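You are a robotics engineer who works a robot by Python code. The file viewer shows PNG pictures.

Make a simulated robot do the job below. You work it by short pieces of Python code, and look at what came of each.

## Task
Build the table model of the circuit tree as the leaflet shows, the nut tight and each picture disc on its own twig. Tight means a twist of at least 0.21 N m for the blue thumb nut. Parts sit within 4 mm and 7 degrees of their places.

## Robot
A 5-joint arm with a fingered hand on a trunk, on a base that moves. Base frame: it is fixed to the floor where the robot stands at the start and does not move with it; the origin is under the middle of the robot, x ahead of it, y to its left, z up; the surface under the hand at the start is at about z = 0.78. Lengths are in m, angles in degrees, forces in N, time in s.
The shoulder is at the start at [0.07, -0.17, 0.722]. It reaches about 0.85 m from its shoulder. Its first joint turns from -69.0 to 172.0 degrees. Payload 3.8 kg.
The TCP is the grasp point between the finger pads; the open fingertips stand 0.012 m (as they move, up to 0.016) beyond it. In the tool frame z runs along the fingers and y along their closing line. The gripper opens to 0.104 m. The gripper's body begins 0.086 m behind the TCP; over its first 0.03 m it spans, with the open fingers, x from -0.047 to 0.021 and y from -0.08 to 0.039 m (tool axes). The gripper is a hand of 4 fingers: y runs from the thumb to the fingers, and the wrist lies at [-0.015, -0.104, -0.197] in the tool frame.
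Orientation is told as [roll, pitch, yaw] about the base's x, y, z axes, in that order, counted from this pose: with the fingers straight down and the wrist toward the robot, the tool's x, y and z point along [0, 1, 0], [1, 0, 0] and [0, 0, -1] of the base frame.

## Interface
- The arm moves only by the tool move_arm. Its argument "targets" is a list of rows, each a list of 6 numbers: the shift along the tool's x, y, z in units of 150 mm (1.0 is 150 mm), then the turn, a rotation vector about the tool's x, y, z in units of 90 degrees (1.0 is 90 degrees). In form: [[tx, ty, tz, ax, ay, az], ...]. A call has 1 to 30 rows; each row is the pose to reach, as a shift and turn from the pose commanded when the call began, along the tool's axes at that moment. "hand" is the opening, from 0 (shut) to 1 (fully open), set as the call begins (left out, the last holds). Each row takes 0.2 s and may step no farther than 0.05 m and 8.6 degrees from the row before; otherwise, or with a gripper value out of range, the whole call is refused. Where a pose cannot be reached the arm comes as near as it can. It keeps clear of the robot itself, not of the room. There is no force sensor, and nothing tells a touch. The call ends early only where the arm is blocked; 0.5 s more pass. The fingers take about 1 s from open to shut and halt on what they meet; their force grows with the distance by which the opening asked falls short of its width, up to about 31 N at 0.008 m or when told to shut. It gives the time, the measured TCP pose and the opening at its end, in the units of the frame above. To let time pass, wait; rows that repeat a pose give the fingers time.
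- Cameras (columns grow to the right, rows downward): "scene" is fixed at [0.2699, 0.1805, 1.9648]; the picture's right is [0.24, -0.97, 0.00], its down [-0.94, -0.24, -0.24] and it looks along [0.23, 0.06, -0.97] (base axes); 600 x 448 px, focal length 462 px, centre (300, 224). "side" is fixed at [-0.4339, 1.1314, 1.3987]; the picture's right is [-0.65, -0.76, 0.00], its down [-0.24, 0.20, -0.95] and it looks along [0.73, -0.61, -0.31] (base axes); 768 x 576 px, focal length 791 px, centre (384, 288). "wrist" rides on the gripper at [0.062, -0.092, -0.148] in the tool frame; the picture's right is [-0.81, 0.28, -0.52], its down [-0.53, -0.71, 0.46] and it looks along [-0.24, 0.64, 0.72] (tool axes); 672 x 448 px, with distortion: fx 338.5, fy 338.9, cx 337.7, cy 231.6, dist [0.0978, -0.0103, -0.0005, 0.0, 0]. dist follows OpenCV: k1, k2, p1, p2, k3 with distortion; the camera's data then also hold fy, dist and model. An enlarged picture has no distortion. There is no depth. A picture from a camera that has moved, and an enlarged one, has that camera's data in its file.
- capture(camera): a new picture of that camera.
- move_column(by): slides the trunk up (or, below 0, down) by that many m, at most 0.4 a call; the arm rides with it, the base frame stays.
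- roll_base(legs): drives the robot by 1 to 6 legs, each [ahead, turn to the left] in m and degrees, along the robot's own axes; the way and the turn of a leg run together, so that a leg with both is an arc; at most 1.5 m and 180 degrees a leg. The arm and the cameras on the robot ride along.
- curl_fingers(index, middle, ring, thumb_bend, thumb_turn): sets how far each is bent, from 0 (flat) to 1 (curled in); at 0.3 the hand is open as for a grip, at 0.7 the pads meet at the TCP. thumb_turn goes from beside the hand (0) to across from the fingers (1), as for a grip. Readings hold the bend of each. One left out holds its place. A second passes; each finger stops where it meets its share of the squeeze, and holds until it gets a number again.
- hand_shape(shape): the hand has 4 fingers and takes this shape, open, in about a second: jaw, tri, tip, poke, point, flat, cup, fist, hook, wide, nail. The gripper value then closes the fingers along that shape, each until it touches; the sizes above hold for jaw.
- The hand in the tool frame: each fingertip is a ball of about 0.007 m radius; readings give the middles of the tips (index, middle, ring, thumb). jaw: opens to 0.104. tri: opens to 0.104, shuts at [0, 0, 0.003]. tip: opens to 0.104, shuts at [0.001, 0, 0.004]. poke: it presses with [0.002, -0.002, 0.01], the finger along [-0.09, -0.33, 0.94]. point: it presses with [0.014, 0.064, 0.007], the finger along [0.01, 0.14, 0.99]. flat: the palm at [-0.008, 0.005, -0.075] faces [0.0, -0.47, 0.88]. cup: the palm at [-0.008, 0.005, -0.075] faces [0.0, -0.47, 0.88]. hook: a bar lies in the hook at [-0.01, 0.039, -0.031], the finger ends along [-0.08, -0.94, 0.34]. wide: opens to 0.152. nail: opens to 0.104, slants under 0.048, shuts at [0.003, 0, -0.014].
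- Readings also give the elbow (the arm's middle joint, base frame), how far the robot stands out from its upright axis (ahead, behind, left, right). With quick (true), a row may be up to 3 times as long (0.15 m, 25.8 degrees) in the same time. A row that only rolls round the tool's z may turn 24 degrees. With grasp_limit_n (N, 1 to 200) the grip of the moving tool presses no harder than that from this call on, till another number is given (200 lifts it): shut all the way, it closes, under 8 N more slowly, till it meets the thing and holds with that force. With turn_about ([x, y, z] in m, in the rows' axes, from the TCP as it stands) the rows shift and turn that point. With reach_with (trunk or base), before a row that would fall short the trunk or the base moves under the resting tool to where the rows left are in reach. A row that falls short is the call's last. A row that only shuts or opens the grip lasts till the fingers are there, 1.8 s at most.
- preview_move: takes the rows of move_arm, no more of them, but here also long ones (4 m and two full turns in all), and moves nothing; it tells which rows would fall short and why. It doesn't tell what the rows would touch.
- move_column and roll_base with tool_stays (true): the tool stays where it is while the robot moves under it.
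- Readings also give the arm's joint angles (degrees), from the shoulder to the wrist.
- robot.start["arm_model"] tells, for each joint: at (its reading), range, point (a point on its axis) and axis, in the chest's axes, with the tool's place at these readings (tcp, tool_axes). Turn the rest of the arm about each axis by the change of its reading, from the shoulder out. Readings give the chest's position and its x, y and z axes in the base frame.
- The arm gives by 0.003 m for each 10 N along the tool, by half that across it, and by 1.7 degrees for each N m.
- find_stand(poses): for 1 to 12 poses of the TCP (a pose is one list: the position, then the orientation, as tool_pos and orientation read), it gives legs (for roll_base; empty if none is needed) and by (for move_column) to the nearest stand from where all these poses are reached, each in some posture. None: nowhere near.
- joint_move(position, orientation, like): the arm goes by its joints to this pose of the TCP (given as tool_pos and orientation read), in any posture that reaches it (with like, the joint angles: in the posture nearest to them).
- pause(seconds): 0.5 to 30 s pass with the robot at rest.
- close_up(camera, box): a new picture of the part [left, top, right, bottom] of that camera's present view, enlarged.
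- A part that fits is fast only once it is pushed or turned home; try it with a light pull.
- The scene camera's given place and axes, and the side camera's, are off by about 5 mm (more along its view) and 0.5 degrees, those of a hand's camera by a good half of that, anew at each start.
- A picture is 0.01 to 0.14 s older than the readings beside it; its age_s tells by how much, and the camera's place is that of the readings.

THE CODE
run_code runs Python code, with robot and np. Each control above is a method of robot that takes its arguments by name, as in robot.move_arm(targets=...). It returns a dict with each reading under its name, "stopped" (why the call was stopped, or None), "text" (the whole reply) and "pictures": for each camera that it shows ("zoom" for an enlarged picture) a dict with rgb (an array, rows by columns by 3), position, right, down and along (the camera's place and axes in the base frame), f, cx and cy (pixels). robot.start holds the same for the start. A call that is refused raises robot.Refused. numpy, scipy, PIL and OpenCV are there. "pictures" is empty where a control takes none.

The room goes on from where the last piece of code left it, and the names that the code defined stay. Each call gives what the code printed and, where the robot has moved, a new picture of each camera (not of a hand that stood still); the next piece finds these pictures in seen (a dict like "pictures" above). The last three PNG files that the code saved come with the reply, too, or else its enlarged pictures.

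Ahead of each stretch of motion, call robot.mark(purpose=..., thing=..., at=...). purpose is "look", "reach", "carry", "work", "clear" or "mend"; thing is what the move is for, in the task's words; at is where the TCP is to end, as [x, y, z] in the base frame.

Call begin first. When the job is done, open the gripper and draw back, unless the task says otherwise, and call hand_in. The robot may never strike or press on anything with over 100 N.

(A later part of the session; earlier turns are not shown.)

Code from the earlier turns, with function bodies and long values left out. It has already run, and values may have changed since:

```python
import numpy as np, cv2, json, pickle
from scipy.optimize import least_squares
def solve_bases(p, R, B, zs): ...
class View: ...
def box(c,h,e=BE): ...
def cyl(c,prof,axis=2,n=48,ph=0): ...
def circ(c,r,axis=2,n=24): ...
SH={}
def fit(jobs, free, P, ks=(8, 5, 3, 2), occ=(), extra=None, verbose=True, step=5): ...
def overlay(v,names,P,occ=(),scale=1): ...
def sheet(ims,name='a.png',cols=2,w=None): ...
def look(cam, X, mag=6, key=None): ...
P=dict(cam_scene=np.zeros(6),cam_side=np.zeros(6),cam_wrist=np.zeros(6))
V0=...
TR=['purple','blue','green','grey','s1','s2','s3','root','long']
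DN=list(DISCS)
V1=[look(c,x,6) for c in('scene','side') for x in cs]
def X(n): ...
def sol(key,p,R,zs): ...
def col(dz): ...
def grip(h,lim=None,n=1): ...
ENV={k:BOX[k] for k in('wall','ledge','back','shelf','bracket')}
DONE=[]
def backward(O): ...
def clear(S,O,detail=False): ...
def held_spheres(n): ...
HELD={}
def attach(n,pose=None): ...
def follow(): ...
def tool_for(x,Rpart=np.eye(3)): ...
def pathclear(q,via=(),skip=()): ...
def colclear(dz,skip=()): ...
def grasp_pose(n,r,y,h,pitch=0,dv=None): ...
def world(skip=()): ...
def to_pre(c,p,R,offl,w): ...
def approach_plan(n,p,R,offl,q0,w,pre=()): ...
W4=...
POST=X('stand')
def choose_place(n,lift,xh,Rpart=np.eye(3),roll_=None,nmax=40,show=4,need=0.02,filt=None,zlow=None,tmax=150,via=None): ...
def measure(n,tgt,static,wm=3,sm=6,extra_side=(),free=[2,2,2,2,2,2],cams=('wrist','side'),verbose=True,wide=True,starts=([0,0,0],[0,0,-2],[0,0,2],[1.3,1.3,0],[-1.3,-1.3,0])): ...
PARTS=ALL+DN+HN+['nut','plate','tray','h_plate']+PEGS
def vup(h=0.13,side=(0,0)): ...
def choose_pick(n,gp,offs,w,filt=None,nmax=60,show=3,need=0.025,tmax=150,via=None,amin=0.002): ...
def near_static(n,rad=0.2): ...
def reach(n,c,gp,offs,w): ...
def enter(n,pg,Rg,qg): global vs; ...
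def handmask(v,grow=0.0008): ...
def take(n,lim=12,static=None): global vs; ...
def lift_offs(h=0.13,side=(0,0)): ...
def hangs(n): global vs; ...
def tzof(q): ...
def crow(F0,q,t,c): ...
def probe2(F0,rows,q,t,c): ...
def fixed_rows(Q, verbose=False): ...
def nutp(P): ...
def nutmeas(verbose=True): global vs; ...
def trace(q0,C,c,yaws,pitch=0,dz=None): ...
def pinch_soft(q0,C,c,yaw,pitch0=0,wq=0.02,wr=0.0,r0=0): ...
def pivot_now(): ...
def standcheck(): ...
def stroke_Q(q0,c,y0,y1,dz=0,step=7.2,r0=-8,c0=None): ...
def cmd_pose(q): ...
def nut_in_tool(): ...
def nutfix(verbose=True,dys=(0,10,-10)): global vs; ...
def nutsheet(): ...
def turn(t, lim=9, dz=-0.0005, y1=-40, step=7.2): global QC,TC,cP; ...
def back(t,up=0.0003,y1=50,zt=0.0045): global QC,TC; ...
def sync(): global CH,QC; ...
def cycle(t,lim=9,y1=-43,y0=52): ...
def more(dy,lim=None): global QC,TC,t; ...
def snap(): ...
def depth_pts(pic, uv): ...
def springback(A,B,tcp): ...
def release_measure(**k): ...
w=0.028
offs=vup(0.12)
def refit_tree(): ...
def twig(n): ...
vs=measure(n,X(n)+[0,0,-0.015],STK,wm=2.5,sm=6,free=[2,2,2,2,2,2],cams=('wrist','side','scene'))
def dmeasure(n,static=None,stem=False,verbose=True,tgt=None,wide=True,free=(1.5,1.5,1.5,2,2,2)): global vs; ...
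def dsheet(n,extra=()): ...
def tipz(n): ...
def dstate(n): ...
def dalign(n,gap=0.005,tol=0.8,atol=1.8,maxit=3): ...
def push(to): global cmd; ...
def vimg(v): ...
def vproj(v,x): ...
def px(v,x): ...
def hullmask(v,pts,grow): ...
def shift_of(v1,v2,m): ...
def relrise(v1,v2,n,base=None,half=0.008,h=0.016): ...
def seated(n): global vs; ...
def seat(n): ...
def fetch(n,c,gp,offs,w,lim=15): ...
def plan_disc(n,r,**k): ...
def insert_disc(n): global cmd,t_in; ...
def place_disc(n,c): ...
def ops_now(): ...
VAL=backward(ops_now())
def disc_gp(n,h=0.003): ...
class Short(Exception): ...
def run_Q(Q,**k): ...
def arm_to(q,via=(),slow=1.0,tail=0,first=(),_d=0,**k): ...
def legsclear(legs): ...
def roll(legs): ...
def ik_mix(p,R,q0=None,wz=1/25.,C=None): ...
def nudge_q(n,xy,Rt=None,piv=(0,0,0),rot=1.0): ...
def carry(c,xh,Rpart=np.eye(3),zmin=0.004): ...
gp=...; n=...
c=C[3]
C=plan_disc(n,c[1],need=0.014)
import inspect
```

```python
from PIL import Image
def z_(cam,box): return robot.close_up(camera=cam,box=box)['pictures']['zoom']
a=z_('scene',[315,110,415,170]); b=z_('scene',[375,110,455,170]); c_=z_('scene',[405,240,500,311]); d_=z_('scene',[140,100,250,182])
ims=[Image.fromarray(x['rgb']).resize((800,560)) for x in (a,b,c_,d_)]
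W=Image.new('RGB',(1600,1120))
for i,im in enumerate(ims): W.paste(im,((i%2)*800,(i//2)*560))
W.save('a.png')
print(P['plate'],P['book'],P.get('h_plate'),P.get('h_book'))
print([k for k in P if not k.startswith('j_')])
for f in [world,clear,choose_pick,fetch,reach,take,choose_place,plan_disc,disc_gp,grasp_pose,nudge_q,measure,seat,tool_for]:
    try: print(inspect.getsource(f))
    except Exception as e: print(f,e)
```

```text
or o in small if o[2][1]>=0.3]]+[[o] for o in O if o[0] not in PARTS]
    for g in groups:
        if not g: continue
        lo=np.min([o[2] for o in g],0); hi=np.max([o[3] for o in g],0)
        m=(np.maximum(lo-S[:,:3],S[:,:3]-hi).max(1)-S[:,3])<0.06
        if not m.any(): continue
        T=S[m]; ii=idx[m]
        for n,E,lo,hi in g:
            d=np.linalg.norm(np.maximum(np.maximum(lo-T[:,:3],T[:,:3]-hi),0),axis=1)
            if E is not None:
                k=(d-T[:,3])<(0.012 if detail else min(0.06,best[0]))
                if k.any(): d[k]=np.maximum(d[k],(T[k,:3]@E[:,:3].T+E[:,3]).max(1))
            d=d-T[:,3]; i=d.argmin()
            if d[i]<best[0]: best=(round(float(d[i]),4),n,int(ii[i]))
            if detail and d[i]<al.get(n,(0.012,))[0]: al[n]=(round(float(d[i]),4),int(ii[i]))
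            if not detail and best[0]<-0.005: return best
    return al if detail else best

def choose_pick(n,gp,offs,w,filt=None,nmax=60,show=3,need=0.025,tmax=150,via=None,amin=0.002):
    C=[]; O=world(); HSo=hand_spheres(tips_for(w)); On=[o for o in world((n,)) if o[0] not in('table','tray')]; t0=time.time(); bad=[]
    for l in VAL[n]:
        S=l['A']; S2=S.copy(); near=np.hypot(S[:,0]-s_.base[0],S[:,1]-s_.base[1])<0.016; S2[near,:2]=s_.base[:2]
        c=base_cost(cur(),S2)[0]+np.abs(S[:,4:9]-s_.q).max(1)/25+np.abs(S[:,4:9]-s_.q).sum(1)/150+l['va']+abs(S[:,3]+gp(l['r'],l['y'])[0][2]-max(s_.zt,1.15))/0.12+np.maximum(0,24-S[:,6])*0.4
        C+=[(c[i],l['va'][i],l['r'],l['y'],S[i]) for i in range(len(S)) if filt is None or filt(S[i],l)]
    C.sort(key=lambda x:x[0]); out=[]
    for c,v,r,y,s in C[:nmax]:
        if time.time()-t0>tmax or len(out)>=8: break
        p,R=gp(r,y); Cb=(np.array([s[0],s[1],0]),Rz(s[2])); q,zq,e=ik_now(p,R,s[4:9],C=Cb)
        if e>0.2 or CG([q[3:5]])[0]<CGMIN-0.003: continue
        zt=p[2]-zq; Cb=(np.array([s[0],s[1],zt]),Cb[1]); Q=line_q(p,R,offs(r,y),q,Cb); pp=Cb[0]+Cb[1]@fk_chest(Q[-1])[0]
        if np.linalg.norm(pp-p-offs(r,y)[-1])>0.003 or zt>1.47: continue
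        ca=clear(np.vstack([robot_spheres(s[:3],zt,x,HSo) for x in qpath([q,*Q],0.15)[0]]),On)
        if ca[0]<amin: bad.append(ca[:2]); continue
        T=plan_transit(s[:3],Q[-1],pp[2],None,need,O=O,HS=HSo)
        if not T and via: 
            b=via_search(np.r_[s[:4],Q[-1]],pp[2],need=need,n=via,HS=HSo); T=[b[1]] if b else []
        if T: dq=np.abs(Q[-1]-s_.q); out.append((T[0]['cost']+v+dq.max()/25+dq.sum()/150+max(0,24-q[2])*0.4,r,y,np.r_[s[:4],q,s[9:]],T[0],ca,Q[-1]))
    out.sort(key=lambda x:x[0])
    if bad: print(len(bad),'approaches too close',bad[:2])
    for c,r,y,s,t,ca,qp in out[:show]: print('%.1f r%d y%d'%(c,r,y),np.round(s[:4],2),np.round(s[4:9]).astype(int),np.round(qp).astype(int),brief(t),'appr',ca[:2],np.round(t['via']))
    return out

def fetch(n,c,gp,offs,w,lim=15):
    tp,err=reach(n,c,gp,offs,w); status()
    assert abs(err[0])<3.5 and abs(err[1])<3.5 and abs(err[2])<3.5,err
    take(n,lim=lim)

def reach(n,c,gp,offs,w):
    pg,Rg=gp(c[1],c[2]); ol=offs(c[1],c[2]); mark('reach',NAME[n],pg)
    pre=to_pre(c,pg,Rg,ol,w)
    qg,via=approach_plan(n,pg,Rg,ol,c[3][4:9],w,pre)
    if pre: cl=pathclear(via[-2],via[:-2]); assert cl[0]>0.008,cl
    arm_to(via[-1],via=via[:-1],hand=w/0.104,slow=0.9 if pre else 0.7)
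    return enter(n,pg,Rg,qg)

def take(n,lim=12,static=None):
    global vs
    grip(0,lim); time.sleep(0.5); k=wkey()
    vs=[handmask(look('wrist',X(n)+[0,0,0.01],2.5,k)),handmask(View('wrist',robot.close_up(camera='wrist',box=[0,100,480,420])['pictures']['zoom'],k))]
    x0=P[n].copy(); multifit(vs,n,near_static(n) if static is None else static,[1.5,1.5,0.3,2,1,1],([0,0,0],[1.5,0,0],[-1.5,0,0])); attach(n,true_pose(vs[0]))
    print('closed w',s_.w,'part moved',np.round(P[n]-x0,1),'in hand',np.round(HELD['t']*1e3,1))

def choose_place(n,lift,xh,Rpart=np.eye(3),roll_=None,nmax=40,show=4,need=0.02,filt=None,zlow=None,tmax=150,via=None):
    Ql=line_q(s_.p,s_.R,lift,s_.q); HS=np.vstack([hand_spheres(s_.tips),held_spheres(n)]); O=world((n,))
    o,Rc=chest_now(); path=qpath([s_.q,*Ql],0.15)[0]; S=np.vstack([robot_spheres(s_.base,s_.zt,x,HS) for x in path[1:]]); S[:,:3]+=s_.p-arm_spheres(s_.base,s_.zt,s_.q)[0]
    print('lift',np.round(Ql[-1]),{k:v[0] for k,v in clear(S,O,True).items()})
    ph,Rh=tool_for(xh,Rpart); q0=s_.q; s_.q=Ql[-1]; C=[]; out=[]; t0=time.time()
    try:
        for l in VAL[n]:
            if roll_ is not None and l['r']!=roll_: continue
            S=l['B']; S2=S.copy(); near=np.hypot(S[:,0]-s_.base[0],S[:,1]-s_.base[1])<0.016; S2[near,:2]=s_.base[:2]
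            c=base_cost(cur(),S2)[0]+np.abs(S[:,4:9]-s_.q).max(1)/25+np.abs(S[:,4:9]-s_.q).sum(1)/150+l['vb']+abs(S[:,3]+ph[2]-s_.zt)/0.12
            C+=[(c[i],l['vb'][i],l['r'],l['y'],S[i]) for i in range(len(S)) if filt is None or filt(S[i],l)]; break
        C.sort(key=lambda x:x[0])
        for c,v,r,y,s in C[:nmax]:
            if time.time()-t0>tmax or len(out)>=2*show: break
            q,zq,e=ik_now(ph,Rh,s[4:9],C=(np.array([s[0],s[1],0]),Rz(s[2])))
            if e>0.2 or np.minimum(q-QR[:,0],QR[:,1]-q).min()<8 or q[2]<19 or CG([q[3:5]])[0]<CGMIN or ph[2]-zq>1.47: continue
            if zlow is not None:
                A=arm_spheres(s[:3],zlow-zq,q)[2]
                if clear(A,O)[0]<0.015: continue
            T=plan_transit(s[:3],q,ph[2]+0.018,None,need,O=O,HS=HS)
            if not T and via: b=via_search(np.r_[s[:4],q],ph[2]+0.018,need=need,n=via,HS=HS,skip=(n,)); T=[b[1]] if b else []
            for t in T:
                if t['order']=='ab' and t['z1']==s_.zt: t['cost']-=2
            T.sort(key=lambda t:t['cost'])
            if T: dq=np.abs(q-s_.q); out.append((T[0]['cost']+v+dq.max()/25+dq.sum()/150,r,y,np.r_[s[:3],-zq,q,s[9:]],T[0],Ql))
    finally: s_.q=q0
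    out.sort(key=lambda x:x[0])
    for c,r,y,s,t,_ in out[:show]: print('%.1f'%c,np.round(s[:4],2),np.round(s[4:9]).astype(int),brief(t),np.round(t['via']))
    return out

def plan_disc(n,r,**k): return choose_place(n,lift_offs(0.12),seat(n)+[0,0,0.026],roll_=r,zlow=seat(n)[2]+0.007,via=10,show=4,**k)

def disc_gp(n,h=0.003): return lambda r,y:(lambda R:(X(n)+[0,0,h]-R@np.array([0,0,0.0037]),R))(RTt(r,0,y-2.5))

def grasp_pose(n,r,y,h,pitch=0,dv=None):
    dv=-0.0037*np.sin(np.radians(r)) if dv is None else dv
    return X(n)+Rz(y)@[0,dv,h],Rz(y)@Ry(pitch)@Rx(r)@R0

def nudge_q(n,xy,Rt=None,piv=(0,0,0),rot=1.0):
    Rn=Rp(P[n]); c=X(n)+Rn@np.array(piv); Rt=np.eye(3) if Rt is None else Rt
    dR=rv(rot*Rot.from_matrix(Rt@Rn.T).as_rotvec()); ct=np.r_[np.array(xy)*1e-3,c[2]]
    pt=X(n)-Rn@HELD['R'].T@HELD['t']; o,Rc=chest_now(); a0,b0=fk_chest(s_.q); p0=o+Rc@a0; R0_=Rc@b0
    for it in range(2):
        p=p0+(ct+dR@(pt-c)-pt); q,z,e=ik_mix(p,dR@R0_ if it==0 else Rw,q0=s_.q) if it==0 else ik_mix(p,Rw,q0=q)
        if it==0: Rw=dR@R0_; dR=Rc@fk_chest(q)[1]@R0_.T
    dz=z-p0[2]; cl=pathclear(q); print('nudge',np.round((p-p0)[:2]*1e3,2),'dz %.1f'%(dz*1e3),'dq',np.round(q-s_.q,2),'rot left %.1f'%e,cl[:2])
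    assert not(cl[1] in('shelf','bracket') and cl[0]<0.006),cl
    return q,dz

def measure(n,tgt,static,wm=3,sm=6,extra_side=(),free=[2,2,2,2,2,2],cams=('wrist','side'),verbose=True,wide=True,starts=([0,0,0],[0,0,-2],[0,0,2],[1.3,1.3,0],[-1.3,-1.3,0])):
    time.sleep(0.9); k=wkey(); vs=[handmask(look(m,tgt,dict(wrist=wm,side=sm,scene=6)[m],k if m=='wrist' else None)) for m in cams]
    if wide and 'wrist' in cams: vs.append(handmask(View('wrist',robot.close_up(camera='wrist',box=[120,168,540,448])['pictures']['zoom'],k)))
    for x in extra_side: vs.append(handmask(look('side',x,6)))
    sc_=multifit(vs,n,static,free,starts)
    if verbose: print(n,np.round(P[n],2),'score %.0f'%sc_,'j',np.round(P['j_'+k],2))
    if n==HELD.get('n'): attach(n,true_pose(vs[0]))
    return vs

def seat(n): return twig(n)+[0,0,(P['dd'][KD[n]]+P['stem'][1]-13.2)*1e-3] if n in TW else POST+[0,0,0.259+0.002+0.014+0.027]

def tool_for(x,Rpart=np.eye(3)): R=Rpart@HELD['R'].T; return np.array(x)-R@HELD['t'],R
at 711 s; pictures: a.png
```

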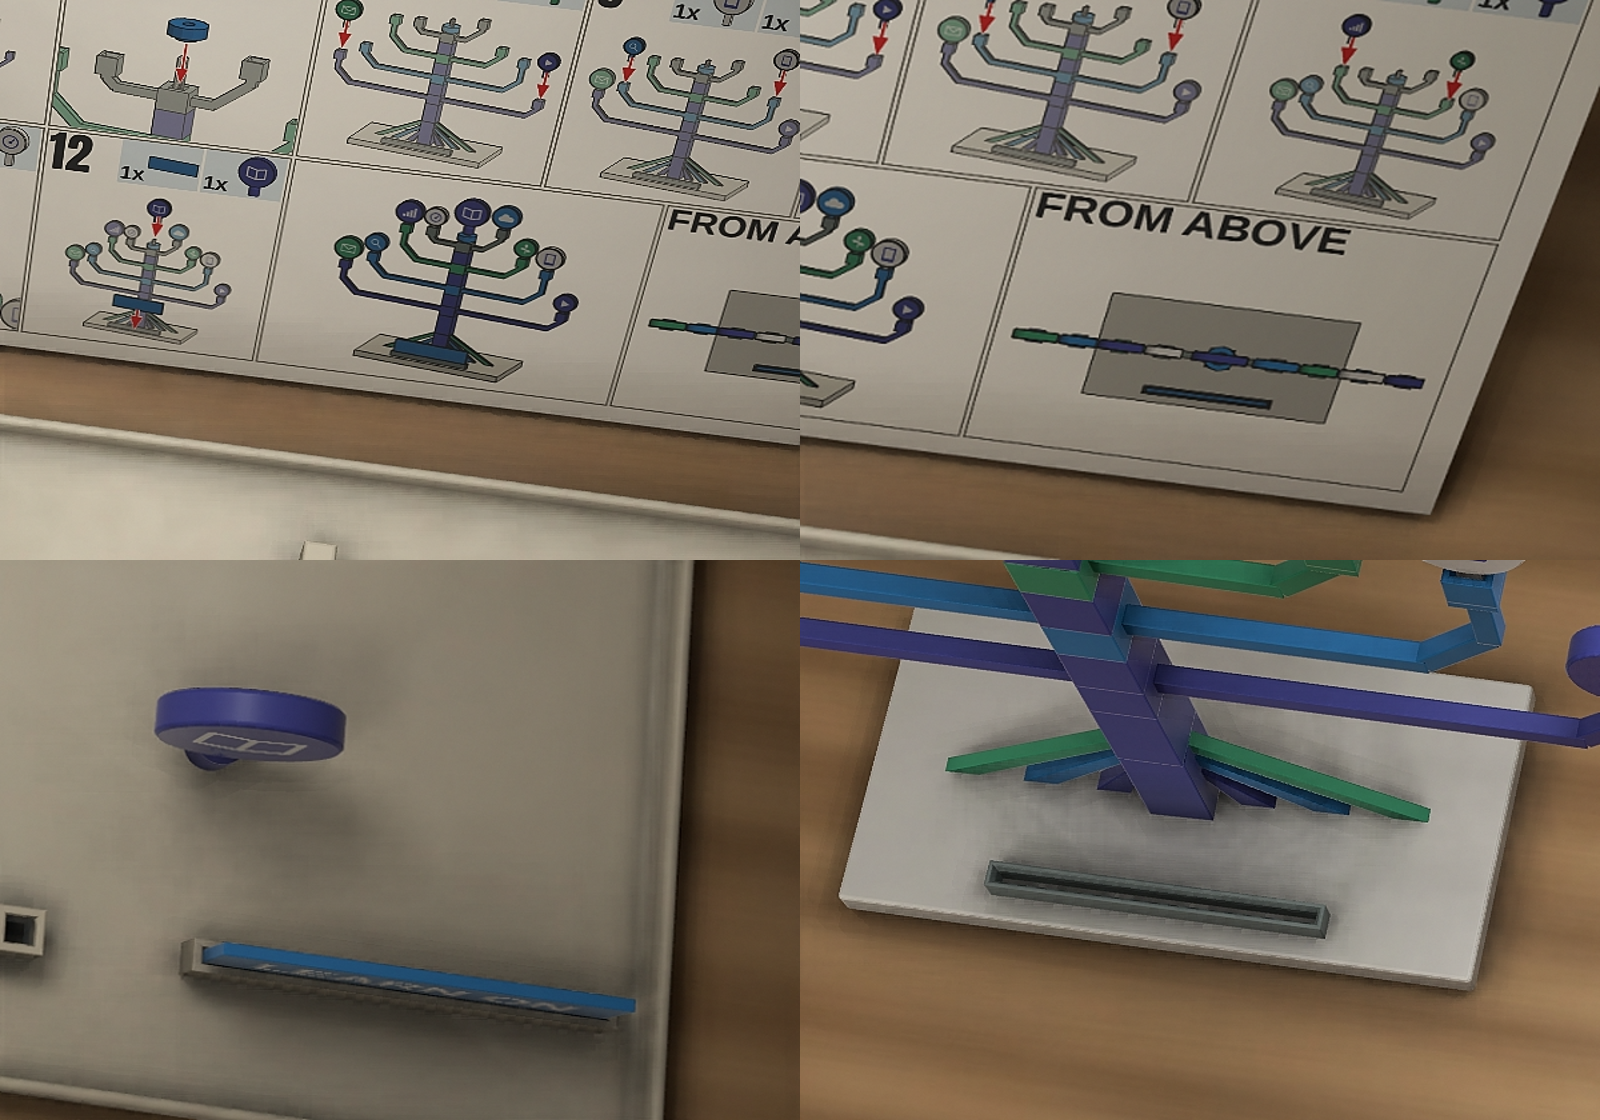

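```python
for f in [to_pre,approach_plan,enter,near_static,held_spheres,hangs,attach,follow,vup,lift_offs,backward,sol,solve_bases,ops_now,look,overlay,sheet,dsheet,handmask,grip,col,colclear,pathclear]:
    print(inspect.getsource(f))
for k in ['plate','book']:
    for l in VAL[k]: print(k,{a:(b if np.size(b)<3 else np.shape(b)) for a,b in l.items()})
```

```text
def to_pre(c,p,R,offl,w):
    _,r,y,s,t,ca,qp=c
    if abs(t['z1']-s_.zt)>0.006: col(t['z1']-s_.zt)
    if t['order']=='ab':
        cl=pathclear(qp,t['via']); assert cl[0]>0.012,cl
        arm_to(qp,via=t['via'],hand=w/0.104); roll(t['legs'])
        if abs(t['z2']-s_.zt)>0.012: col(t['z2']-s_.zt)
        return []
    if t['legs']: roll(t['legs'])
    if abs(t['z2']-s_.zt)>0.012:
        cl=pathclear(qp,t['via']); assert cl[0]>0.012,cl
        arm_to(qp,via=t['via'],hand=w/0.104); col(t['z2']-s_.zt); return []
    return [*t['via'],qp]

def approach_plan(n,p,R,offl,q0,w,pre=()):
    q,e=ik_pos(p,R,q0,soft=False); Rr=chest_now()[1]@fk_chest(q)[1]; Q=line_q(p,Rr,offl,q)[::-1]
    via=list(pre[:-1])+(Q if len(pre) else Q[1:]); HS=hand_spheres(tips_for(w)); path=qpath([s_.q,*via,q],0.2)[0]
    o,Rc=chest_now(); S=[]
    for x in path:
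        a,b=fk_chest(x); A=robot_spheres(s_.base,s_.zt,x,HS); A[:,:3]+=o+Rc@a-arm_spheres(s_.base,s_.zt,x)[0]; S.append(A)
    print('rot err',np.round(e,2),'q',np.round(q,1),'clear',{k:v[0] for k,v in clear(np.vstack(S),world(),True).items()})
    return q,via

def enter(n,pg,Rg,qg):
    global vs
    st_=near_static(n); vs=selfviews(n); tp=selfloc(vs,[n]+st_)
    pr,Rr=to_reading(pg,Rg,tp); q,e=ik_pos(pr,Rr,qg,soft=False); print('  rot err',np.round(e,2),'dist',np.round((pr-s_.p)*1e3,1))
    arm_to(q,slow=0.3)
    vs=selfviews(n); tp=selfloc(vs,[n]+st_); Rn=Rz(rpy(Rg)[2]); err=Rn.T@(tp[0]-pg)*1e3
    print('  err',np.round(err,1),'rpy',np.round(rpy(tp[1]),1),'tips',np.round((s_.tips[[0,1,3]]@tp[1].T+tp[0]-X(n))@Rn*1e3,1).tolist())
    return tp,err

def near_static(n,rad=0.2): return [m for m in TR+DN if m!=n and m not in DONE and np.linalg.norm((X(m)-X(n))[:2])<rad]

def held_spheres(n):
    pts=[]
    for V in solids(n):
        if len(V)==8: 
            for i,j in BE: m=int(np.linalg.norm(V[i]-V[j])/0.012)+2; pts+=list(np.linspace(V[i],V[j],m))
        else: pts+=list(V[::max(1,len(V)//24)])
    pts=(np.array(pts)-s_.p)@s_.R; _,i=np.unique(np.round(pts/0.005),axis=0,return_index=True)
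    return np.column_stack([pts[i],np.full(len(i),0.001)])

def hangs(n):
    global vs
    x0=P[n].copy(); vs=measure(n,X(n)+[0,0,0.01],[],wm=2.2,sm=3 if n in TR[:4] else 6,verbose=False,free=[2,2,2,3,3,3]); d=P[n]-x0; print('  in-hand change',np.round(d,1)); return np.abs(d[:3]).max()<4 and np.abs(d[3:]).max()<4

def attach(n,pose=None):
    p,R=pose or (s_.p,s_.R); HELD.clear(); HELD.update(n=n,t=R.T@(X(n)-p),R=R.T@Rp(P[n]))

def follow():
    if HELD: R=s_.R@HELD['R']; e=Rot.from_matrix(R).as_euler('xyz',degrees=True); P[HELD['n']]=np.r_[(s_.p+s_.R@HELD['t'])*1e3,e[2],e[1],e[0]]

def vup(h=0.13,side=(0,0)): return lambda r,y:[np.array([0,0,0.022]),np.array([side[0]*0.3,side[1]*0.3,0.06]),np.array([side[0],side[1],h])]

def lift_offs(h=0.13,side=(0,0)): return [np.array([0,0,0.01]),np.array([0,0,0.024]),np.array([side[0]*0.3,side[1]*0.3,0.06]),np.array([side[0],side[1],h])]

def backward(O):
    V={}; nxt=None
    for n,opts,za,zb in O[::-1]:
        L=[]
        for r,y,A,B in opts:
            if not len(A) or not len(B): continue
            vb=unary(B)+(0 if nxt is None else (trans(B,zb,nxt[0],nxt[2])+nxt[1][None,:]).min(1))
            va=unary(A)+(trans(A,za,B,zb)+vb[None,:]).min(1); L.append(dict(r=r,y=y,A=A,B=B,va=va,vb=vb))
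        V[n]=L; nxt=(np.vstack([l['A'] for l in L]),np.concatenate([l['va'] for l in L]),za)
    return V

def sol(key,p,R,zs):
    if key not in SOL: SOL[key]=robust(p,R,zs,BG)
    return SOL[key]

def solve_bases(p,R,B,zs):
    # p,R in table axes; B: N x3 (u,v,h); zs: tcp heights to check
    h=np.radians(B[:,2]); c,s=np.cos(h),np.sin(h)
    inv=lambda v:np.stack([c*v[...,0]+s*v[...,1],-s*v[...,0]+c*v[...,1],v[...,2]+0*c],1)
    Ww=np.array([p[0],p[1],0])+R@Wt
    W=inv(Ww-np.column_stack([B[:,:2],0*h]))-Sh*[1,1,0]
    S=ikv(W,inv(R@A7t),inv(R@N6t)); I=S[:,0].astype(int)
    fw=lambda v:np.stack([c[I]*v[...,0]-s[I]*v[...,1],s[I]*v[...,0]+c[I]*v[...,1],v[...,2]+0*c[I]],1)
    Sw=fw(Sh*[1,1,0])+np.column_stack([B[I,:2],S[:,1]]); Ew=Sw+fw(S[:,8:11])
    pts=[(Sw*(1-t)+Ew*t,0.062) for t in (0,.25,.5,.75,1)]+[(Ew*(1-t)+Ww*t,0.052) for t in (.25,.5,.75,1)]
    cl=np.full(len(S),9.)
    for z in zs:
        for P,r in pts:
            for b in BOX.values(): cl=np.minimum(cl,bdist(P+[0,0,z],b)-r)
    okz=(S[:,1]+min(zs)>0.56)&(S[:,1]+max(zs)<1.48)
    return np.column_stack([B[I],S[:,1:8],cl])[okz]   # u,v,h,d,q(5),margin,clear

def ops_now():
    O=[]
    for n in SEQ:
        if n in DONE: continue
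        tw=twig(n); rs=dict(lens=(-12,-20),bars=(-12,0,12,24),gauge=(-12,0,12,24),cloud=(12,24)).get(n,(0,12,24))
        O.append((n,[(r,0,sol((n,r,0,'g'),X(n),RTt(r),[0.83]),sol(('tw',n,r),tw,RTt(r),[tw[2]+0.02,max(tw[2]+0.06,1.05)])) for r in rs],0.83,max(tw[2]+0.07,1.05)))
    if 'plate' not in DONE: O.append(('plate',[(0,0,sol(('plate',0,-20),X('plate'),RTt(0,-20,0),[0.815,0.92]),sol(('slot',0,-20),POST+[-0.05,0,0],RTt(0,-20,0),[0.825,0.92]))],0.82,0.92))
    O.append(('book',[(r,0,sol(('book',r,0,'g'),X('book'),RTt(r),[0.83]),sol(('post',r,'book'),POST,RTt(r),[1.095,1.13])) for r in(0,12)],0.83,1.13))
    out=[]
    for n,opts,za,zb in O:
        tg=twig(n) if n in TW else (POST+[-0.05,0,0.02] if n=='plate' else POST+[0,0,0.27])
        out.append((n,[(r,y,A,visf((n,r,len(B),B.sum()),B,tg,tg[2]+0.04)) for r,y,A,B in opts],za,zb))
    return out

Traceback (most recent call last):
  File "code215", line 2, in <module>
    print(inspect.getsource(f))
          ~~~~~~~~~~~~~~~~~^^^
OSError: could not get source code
at 711 s; pictures: none, as the robot has not moved
```

```python
for k in ['plate','book']:
    for l in VAL[k]: print(k,{a:(b if np.size(b)<3 else np.shape(b)) for a,b in l.items()})
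print(PARTS, TR, DN, ENV)
```

```text
plate {'r': 0, 'y': 0, 'A': (260, 11), 'B': (390, 11), 'va': (260,), 'vb': (390,)}
book {'r': 0, 'y': 0, 'A': (469, 11), 'B': (403, 11), 'va': (469,), 'vb': (403,)}
book {'r': 12, 'y': 0, 'A': (420, 11), 'B': (462, 11), 'va': (420,), 'vb': (462,)}
['stand', 'purple', 'blue', 'green', 'grey', 's1', 's2', 's3', 'root', 'long', 'phone', 'gauge', 'cloud', 'play', 'mail', 'plant', 'bars', 'lens', 'book', 'h_phone', 'h_gauge', 'h_cloud', 'h_play', 'h_mail', 'h_plant', 'h_bars', 'h_lens', 'nut', 'plate', 'tray', 'h_plate', 'peg_purple', 'peg_blue', 'peg_green', 'peg_x'] ['purple', 'blue', 'green', 'grey', 's1', 's2', 's3', 'root', 'long'] ['phone', 'gauge', 'cloud', 'play', 'mail', 'plant', 'bars', 'lens', 'book'] {'wall': ([-2, -1, 0], [2, -0.348, 3]), 'ledge': ([-2, -1, 0.905], [0.646, -0.29, 0.932]), 'back': ([0.98, -1, 0], [2, 2, 3]), 'shelf': ([0.735, -0.3, 1.395], [1, 1.2, 1.8]), 'table': ([0.388, -0.36, 0], [0.985, 0.705, 0.7836])}
at 711 s; pictures: none, as the robot has not moved
```

```python
v1=look('scene',X('plate')+[0,0,-0.016],6); v2=look('scene',X('book')+[0,0,-0.01],6); v3=look('side',X('plate')+[0,0,-0.016],6); v4=look('side',POST+[-0.05,0,0.01],6)
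```

```text
at 711 s; pictures: 3040_zoom.png, 3041_zoom.png, 3042_zoom.png
```

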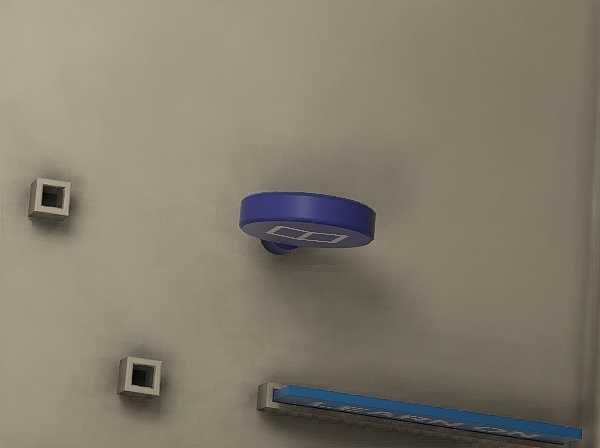

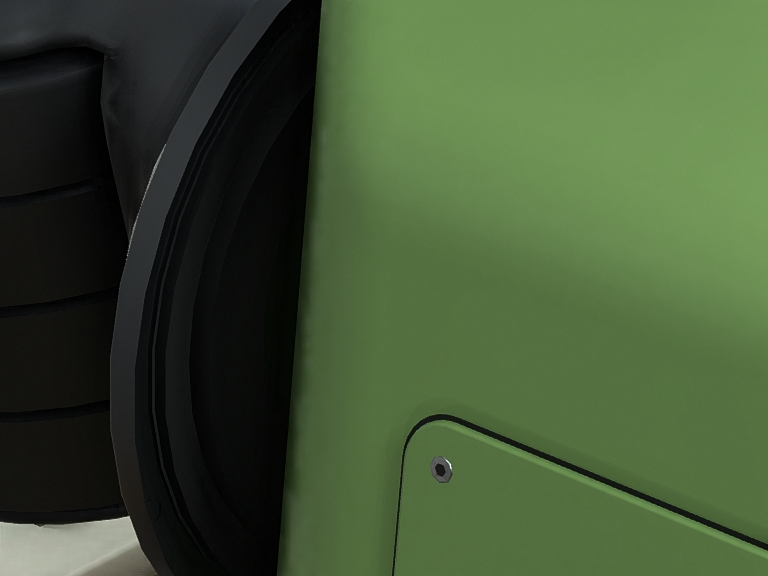

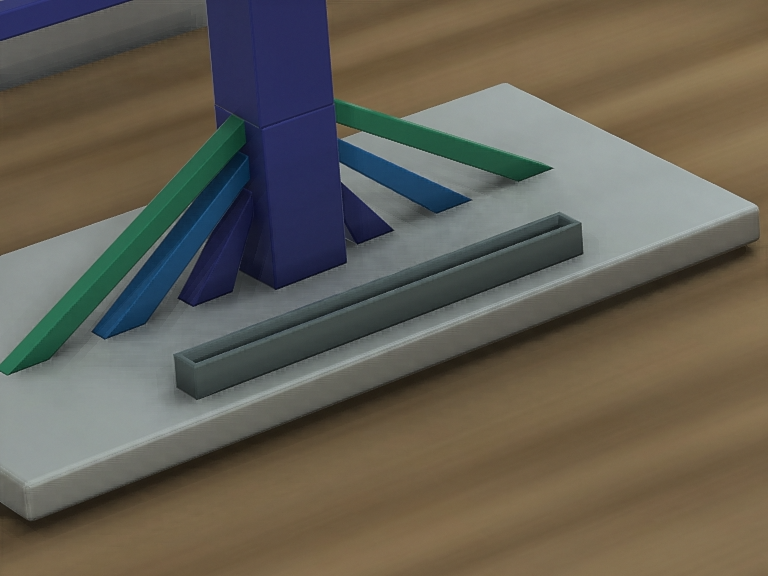

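```python
v5=look('scene',POST+[-0.05,0,0.01],6)
sheet([overlay(v1,['plate','h_plate'],P).crop((100,130,500,330)).resize((1200,600),Image.BICUBIC),overlay(v4,['stand'],P).crop((150,170,630,410)).resize((1200,600),Image.BICUBIC),overlay(v5,['stand'],P).crop((80,130,520,350)).resize((1200,600),Image.BICUBIC)],cols=1,w=1200)
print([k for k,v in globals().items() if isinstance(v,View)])
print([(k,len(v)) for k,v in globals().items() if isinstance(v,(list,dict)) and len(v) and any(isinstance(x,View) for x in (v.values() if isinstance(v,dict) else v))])
```

```text
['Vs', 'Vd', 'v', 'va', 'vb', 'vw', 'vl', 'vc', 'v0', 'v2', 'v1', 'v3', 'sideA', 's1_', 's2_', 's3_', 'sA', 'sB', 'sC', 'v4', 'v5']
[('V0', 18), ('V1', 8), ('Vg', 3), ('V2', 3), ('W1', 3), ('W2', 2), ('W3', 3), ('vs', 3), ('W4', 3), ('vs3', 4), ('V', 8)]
at 711 s; pictures: a.png
```

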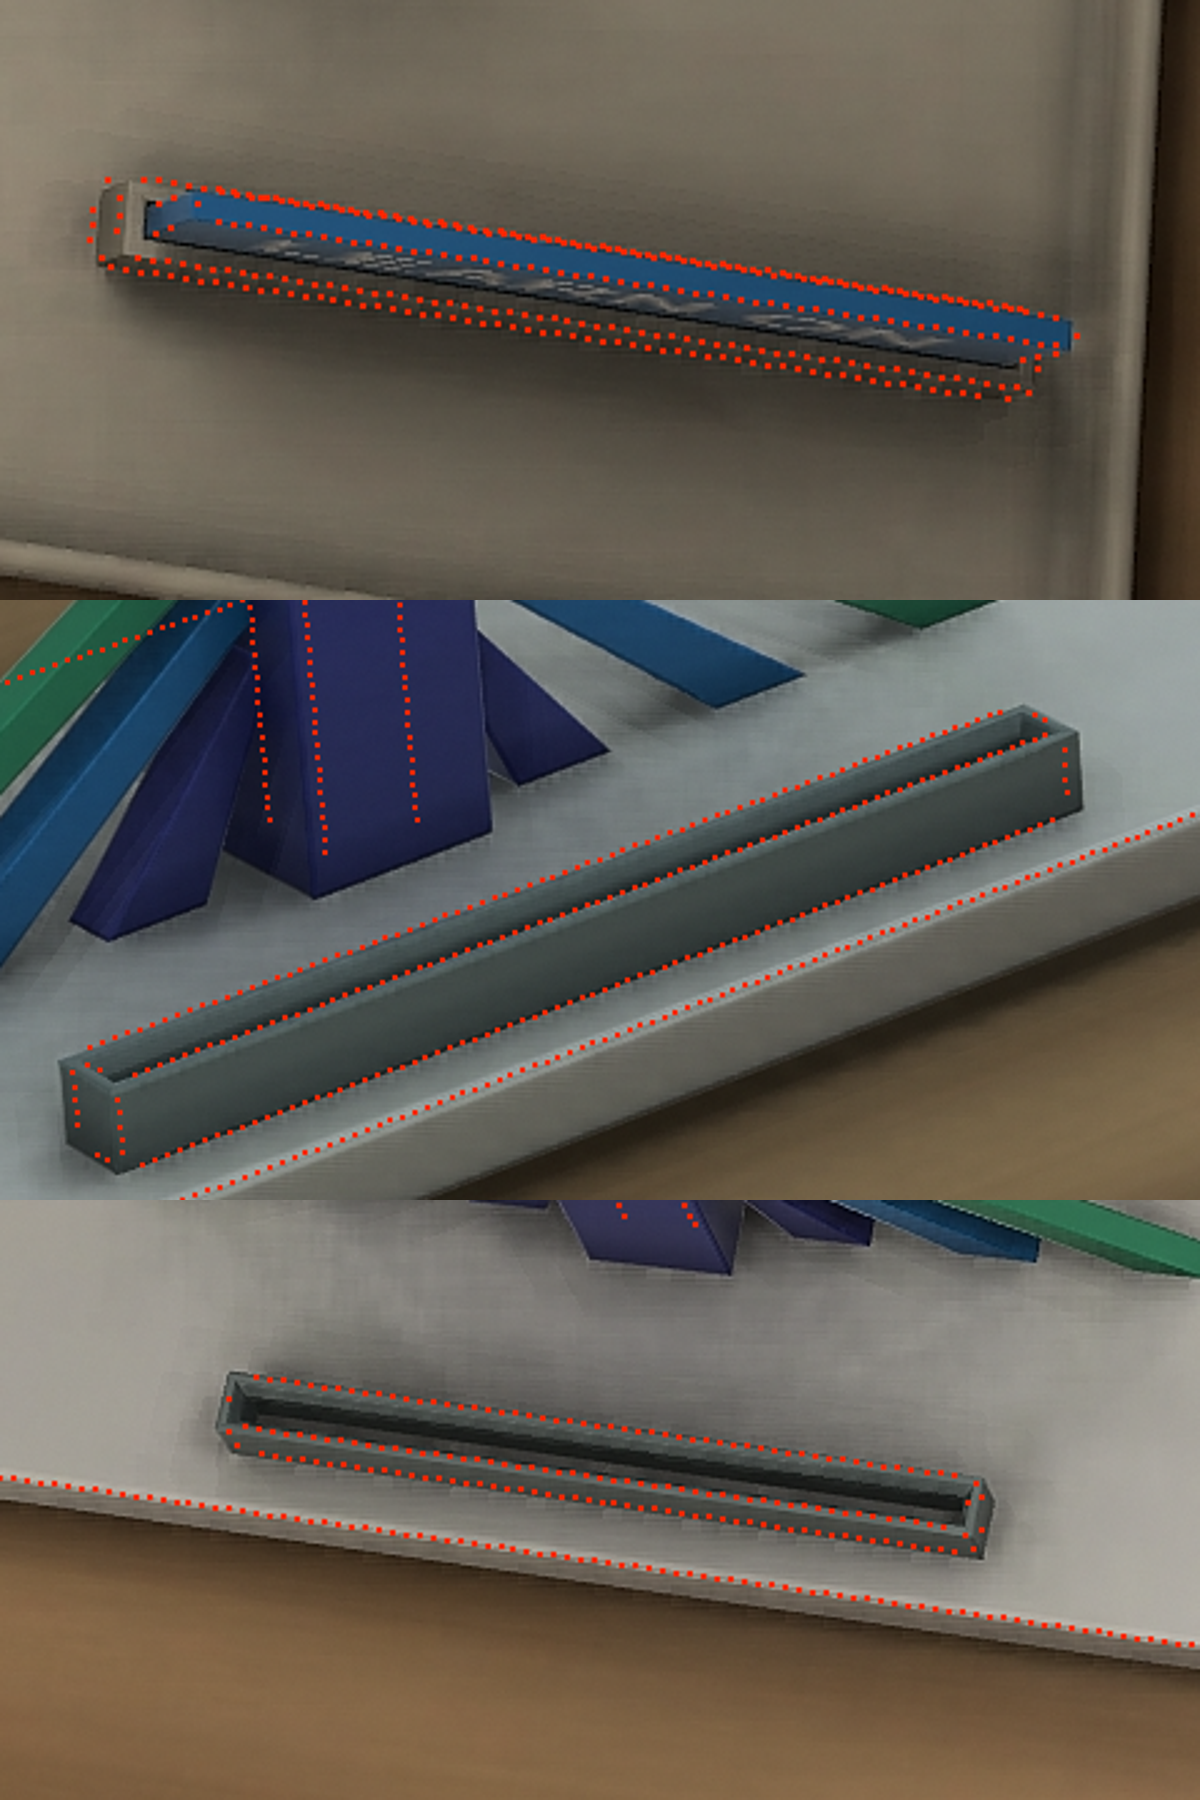

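```python
P['d_slot']=np.array([10.2,126.4,11.]); P['slot']=np.r_[P['stand'][:3]+[-49.9,0,0],0,0,0]
SH['slot']=lambda P:[box([0,0,P['d_slot'][2]/2],P['d_slot']/2)]
r_=fit([(v4,['slot']),(v5,['slot'])],{'slot':[1,1,0.3,0.5,0.01,0.01],'d_slot':[1,1,1]},P,ks=(3,2,2),occ=[],verbose=True,step=3)
print(np.round(P['slot'],2),np.round(P['d_slot'],2))
def inview(v,x):
    p=px(v,x)[0]; h,w_=v.rgb.shape[:2]; return 20<p[0]<w_-20 and 20<p[1]<h-20
print(vars(v1).keys())
for nm in ['V0','V1','Vg','V2','W1','W2','W3','W4','V','vs3']:
    L=globals()[nm]; it=L.items() if isinstance(L,dict) else enumerate(L)
    for k,v in it:
        if isinstance(v,View):
            try:
                if inview(v,X('plate')) or inview(v,X('book')): print(nm,k,v.cam,inview(v,X('plate')),inview(v,X('book')),np.round(np.linalg.norm(px(v,X('plate'))-px(v,X('plate')+[0,0,0.01])),1))
            except Exception as e: print(nm,k,e); break
```

```text
samples 740 inliers 678 rms 0.51
   slot [732.25 523.64 793.67  -0.04   0.    -0.  ] sd [0.12 0.15 0.09 0.08 0.01 0.01]
   d_slot [  9.01 126.62  10.84] sd [0.13 0.29 0.08]
[732.25 523.64 793.67  -0.04   0.    -0.  ] [  9.01 126.62  10.84]
dict_keys(['cam', 'rgb', 'f', 'cx', 'cy', 'key', 'R', 'p', '_g'])
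V0 6 scene False True 7.1
V0 13 side True True 22.8
V1 2 scene True True 8.5
V1 5 side False True 27.4
V1 6 side True True 27.4
V1 7 side False True 27.4
Vg 2 side False True 27.4
V2 0 scene True True 8.5
V2 2 scene False True 8.5
W4 0 wrist True False 11.4
W4 2 wrist False True 16.5
at 711 s; pictures: none, as the robot has not moved
```

```python
def cropat(im,v,x,w_,h,k):
    p=px(v,x)[0]; return im.crop((int(p[0]-w_/2),int(p[1]-h/2),int(p[0]+w_/2),int(p[1]+h/2))).resize((int(w_*k),int(h*k)),Image.BICUBIC)
raw=lambda v:Image.fromarray(v.rgb)
xp=X('plate')+[0,0,-0.016]; xb=X('book')+[0,0,-0.008]
sheet([cropat(overlay(V1[6],['plate','h_plate'],P),V1[6],xp,300,225,2.5),cropat(overlay(W4[0],['plate','h_plate'],P),W4[0],xp,300,225,2.5),
       cropat(raw(V1[7]),V1[7],xb,300,225,2.5),cropat(raw(W4[2]),W4[2],xb,300,225,2.5),
       cropat(overlay(V1[7],['book'],P),V1[7],xb,300,225,2.5),cropat(overlay(v5,['slot'],P),v5,X('slot'),300,225,2.5)],cols=2,w=750)
```

```text
at 711 s; pictures: a.png
```

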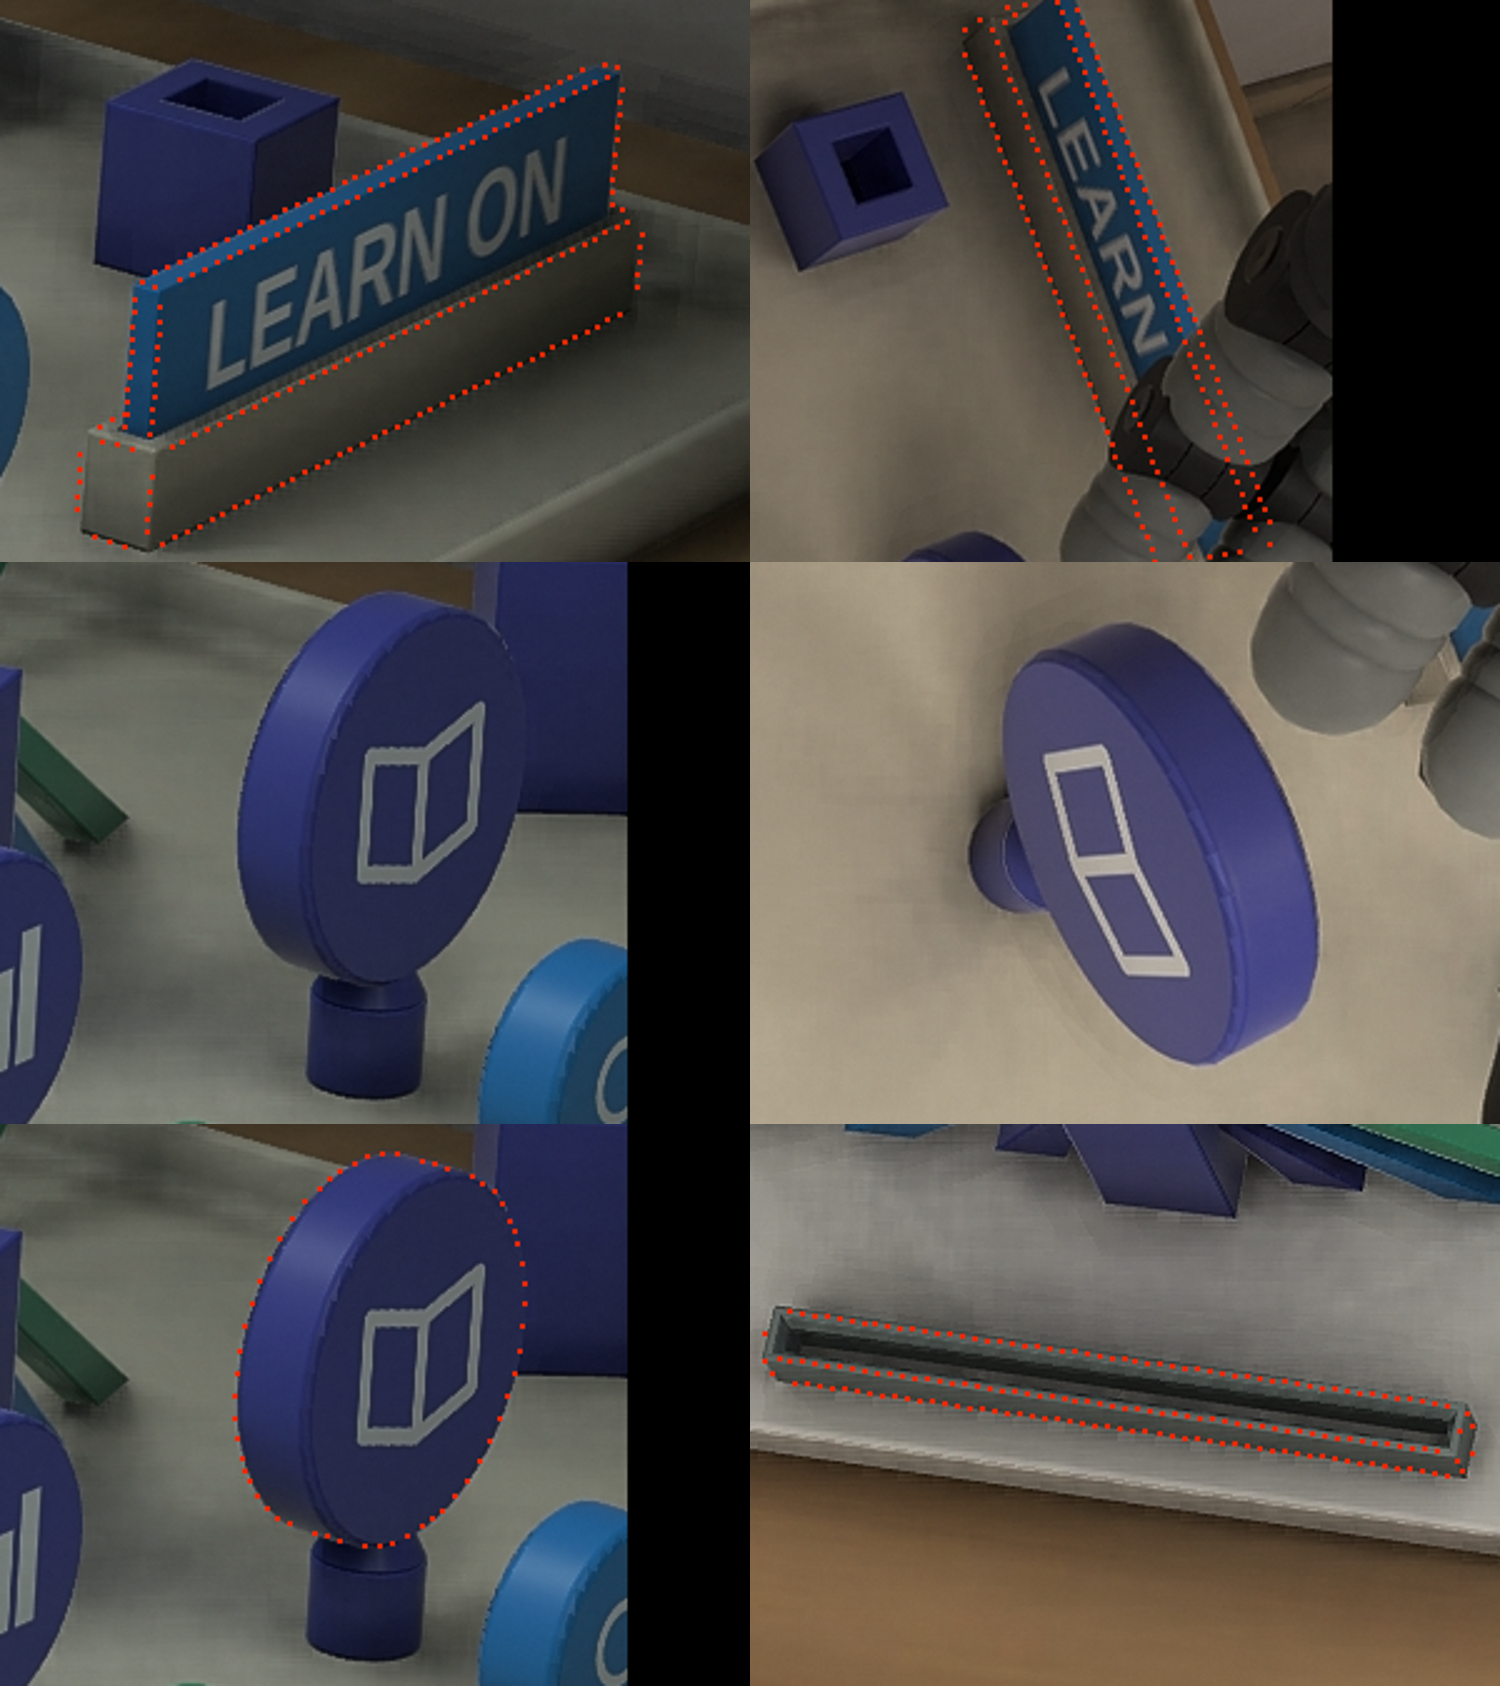

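```python
print([ (s[0],np.shape(s[1])) for s in SH['grey'](P)])
print(circ([0,0,0],3)[0], cyl([0,0,0],[(3,0),(3,1)])[0])
im=Image.fromarray(v5.rgb); im4=Image.fromarray(v4.rgb)
S=X('slot')
sheet([cropat(im,v5,S+[0,0.058,0.008],50,40,14),cropat(im,v5,S+[0,-0.058,0.008],50,40,14),cropat(im4,v4,S+[0,0.058,0.006],75,60,9.333),cropat(im4,v4,S+[0,-0.058,0.006],75,60,9.333)],cols=2,w=700)
for v,hw,hh,dz in((v5,25,20,0.008),(v4,37.5,30,0.006)):
    for dv in(0.058,-0.058):
        p=px(v,S+[0,dv,dz])[0]; print(int(p[0]-hw),int(p[1]-hh))
```

```text
[('box', (8, 3)), ('line', (4, 3)), ('box', (8, 3)), ('line', (4, 3)), ('box', (8, 3)), ('line', (4, 3))]
line hull
148 187
402 223
164 338
519 205
at 711 s; pictures: a.png
```

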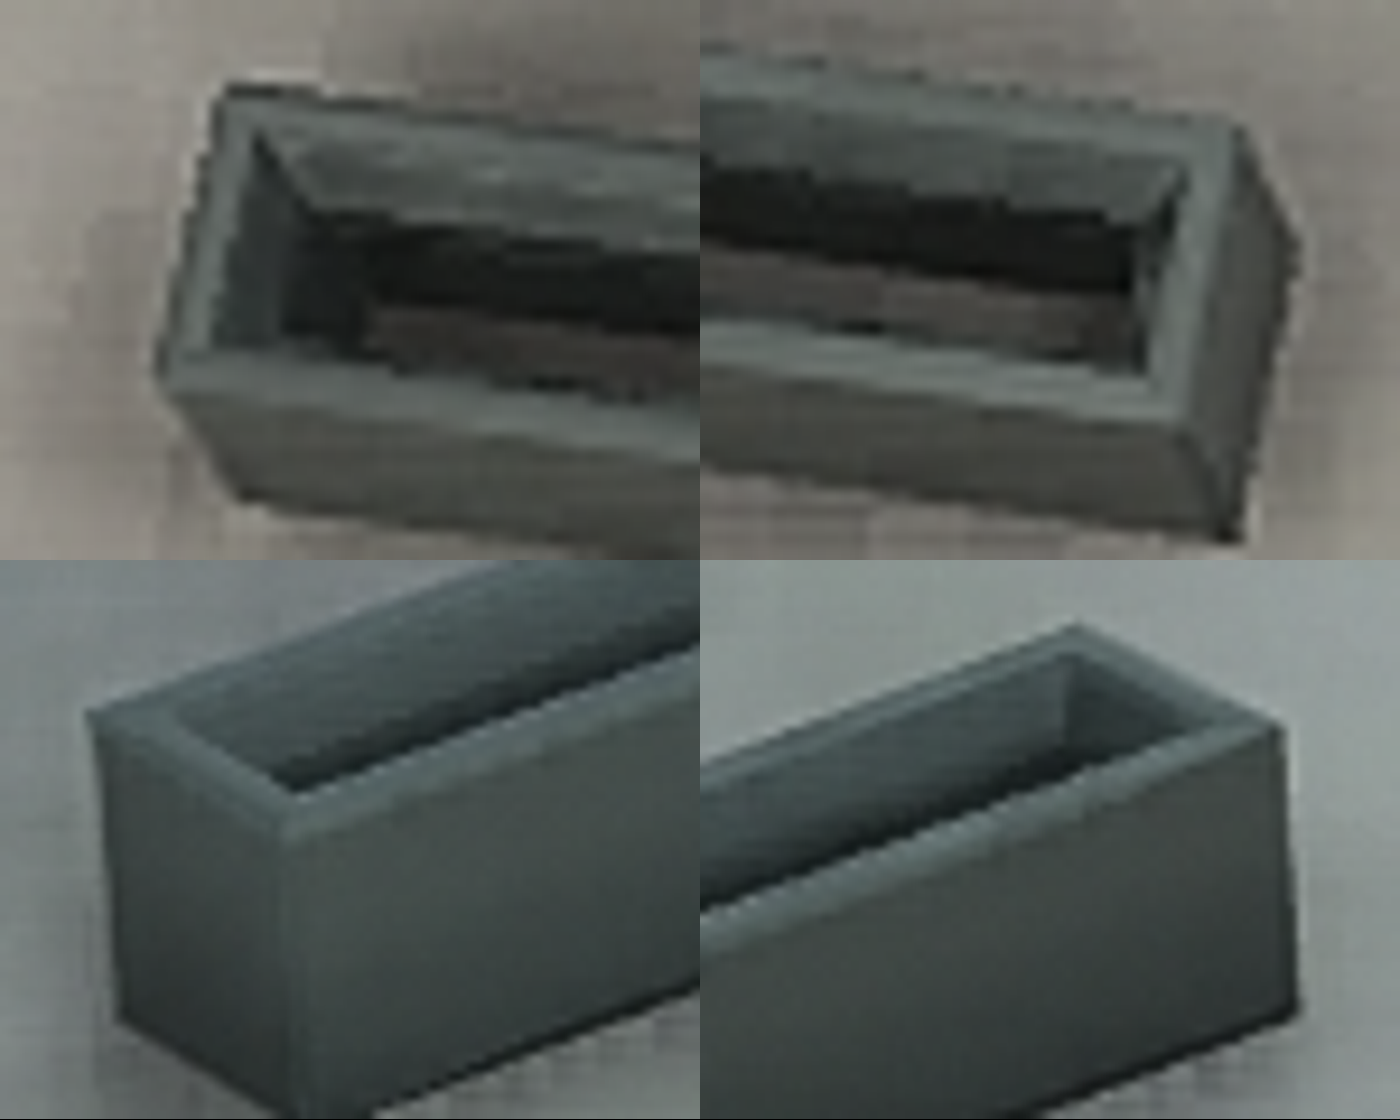

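```python
def tri2(pa,pb,va,vb,x0):
    f=lambda x:np.r_[px(va,x)[0]-pa,px(vb,x)[0]-pb]
    s=least_squares(f,x0,x_scale=1e-3); return s.x*1e3,np.abs(s.fun).max()
sl=lambda x,y:np.array([148+x/14-.5,187+y/14-.5]); sr=lambda x,y:np.array([402+(x-700)/14-.5,223+y/14-.5])
dl=lambda x,y:np.array([164+x/9.333-.5,338+(y-560)/9.333-.5]); dr=lambda x,y:np.array([519+(x-700)/9.333-.5,205+(y-560)/9.333-.5])
for nm,a,b in [('mBL',sl(250,135),dl(175,715)),('mFL',sl(210,352),dl(298,795)),('mBR',sr(1192,160),dr(1072,652)),('mFR',sr(1143,385),dr(1225,728)),('oBL',sl(222,92),dl(85,712)),('oFL',sl(160,378),dl(288,835)),('oBR',sr(1235,120),dr(1078,622)),('oFR',sr(1185,425),dr(1283,725))]:
    x,e=tri2(a,b,v5,v4,S); print(nm,np.round(x-P['stand'][:3],2),round(e,2))
print(SH['grey'](P)[1])
P['d_hp']=np.array([11,127,14.]); SH['h_plate']=lambda P:[box([0,0,P['d_hp'][2]/2],P['d_hp']/2)]
P['d_plate']=np.array([4,120,35.7]); P['plate']=np.array([452.4,-207.2,819.5,0,0,0])
r_=fit([(v,['plate','h_plate']) for v in (v1,V1[6],V0[13],V1[2])],{'plate':[1,1,1,0.5,1,0.3],'d_plate':[0.5,1,0.01],'h_plate':[1,1,0.01,0.5,0.01,0.01],'d_hp':[1,1,1]},P,ks=(3,2,2),occ=['plate','h_plate'],verbose=True,step=3)
```

```text
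mBL [-46.66  61.7   10.7 ] 0.88
mFL [-53.71  61.77  10.58] 0.05
mBR [-46.09 -61.68  10.45] 0.2
mFR [-53.99 -61.72  10.5 ] 0.41
oBL [-44.86  63.35  10.65] 0.18
oFL [-54.97  63.02  10.27] 0.58
oBR [-44.67 -62.88  10.62] 0.36
oFR [-55.01 -63.2   10.42] 0.19
('line', array([[-6.2681, -6.2681, 19.7455],
       [ 6.2681, -6.2681, 19.7455],
       [ 6.2681,  6.2681, 19.7455],
       [-6.2681,  6.2681, 19.7455]]), [(0, 1), (1, 2), (2, 3), (3, 0)])
samples 1654 inliers 1238 rms 0.38
   plate [ 452.31 -206.59  819.71   -0.04   -0.16    0.  ] sd [0.06 0.28 0.09 0.09 0.56 0.13]
   d_plate [  4.1 119.6  35.7] sd [0.09 0.46 0.01]
   h_plate [ 452.23 -206.72  783.8    -0.06    0.     -0.  ] sd [0.06 0.23 0.01 0.07 0.01 0.01]
   d_hp [ 10.69 126.33  14.22] sd [0.1  0.44 0.11]
at 711 s; pictures: none, as the robot has not moved
```

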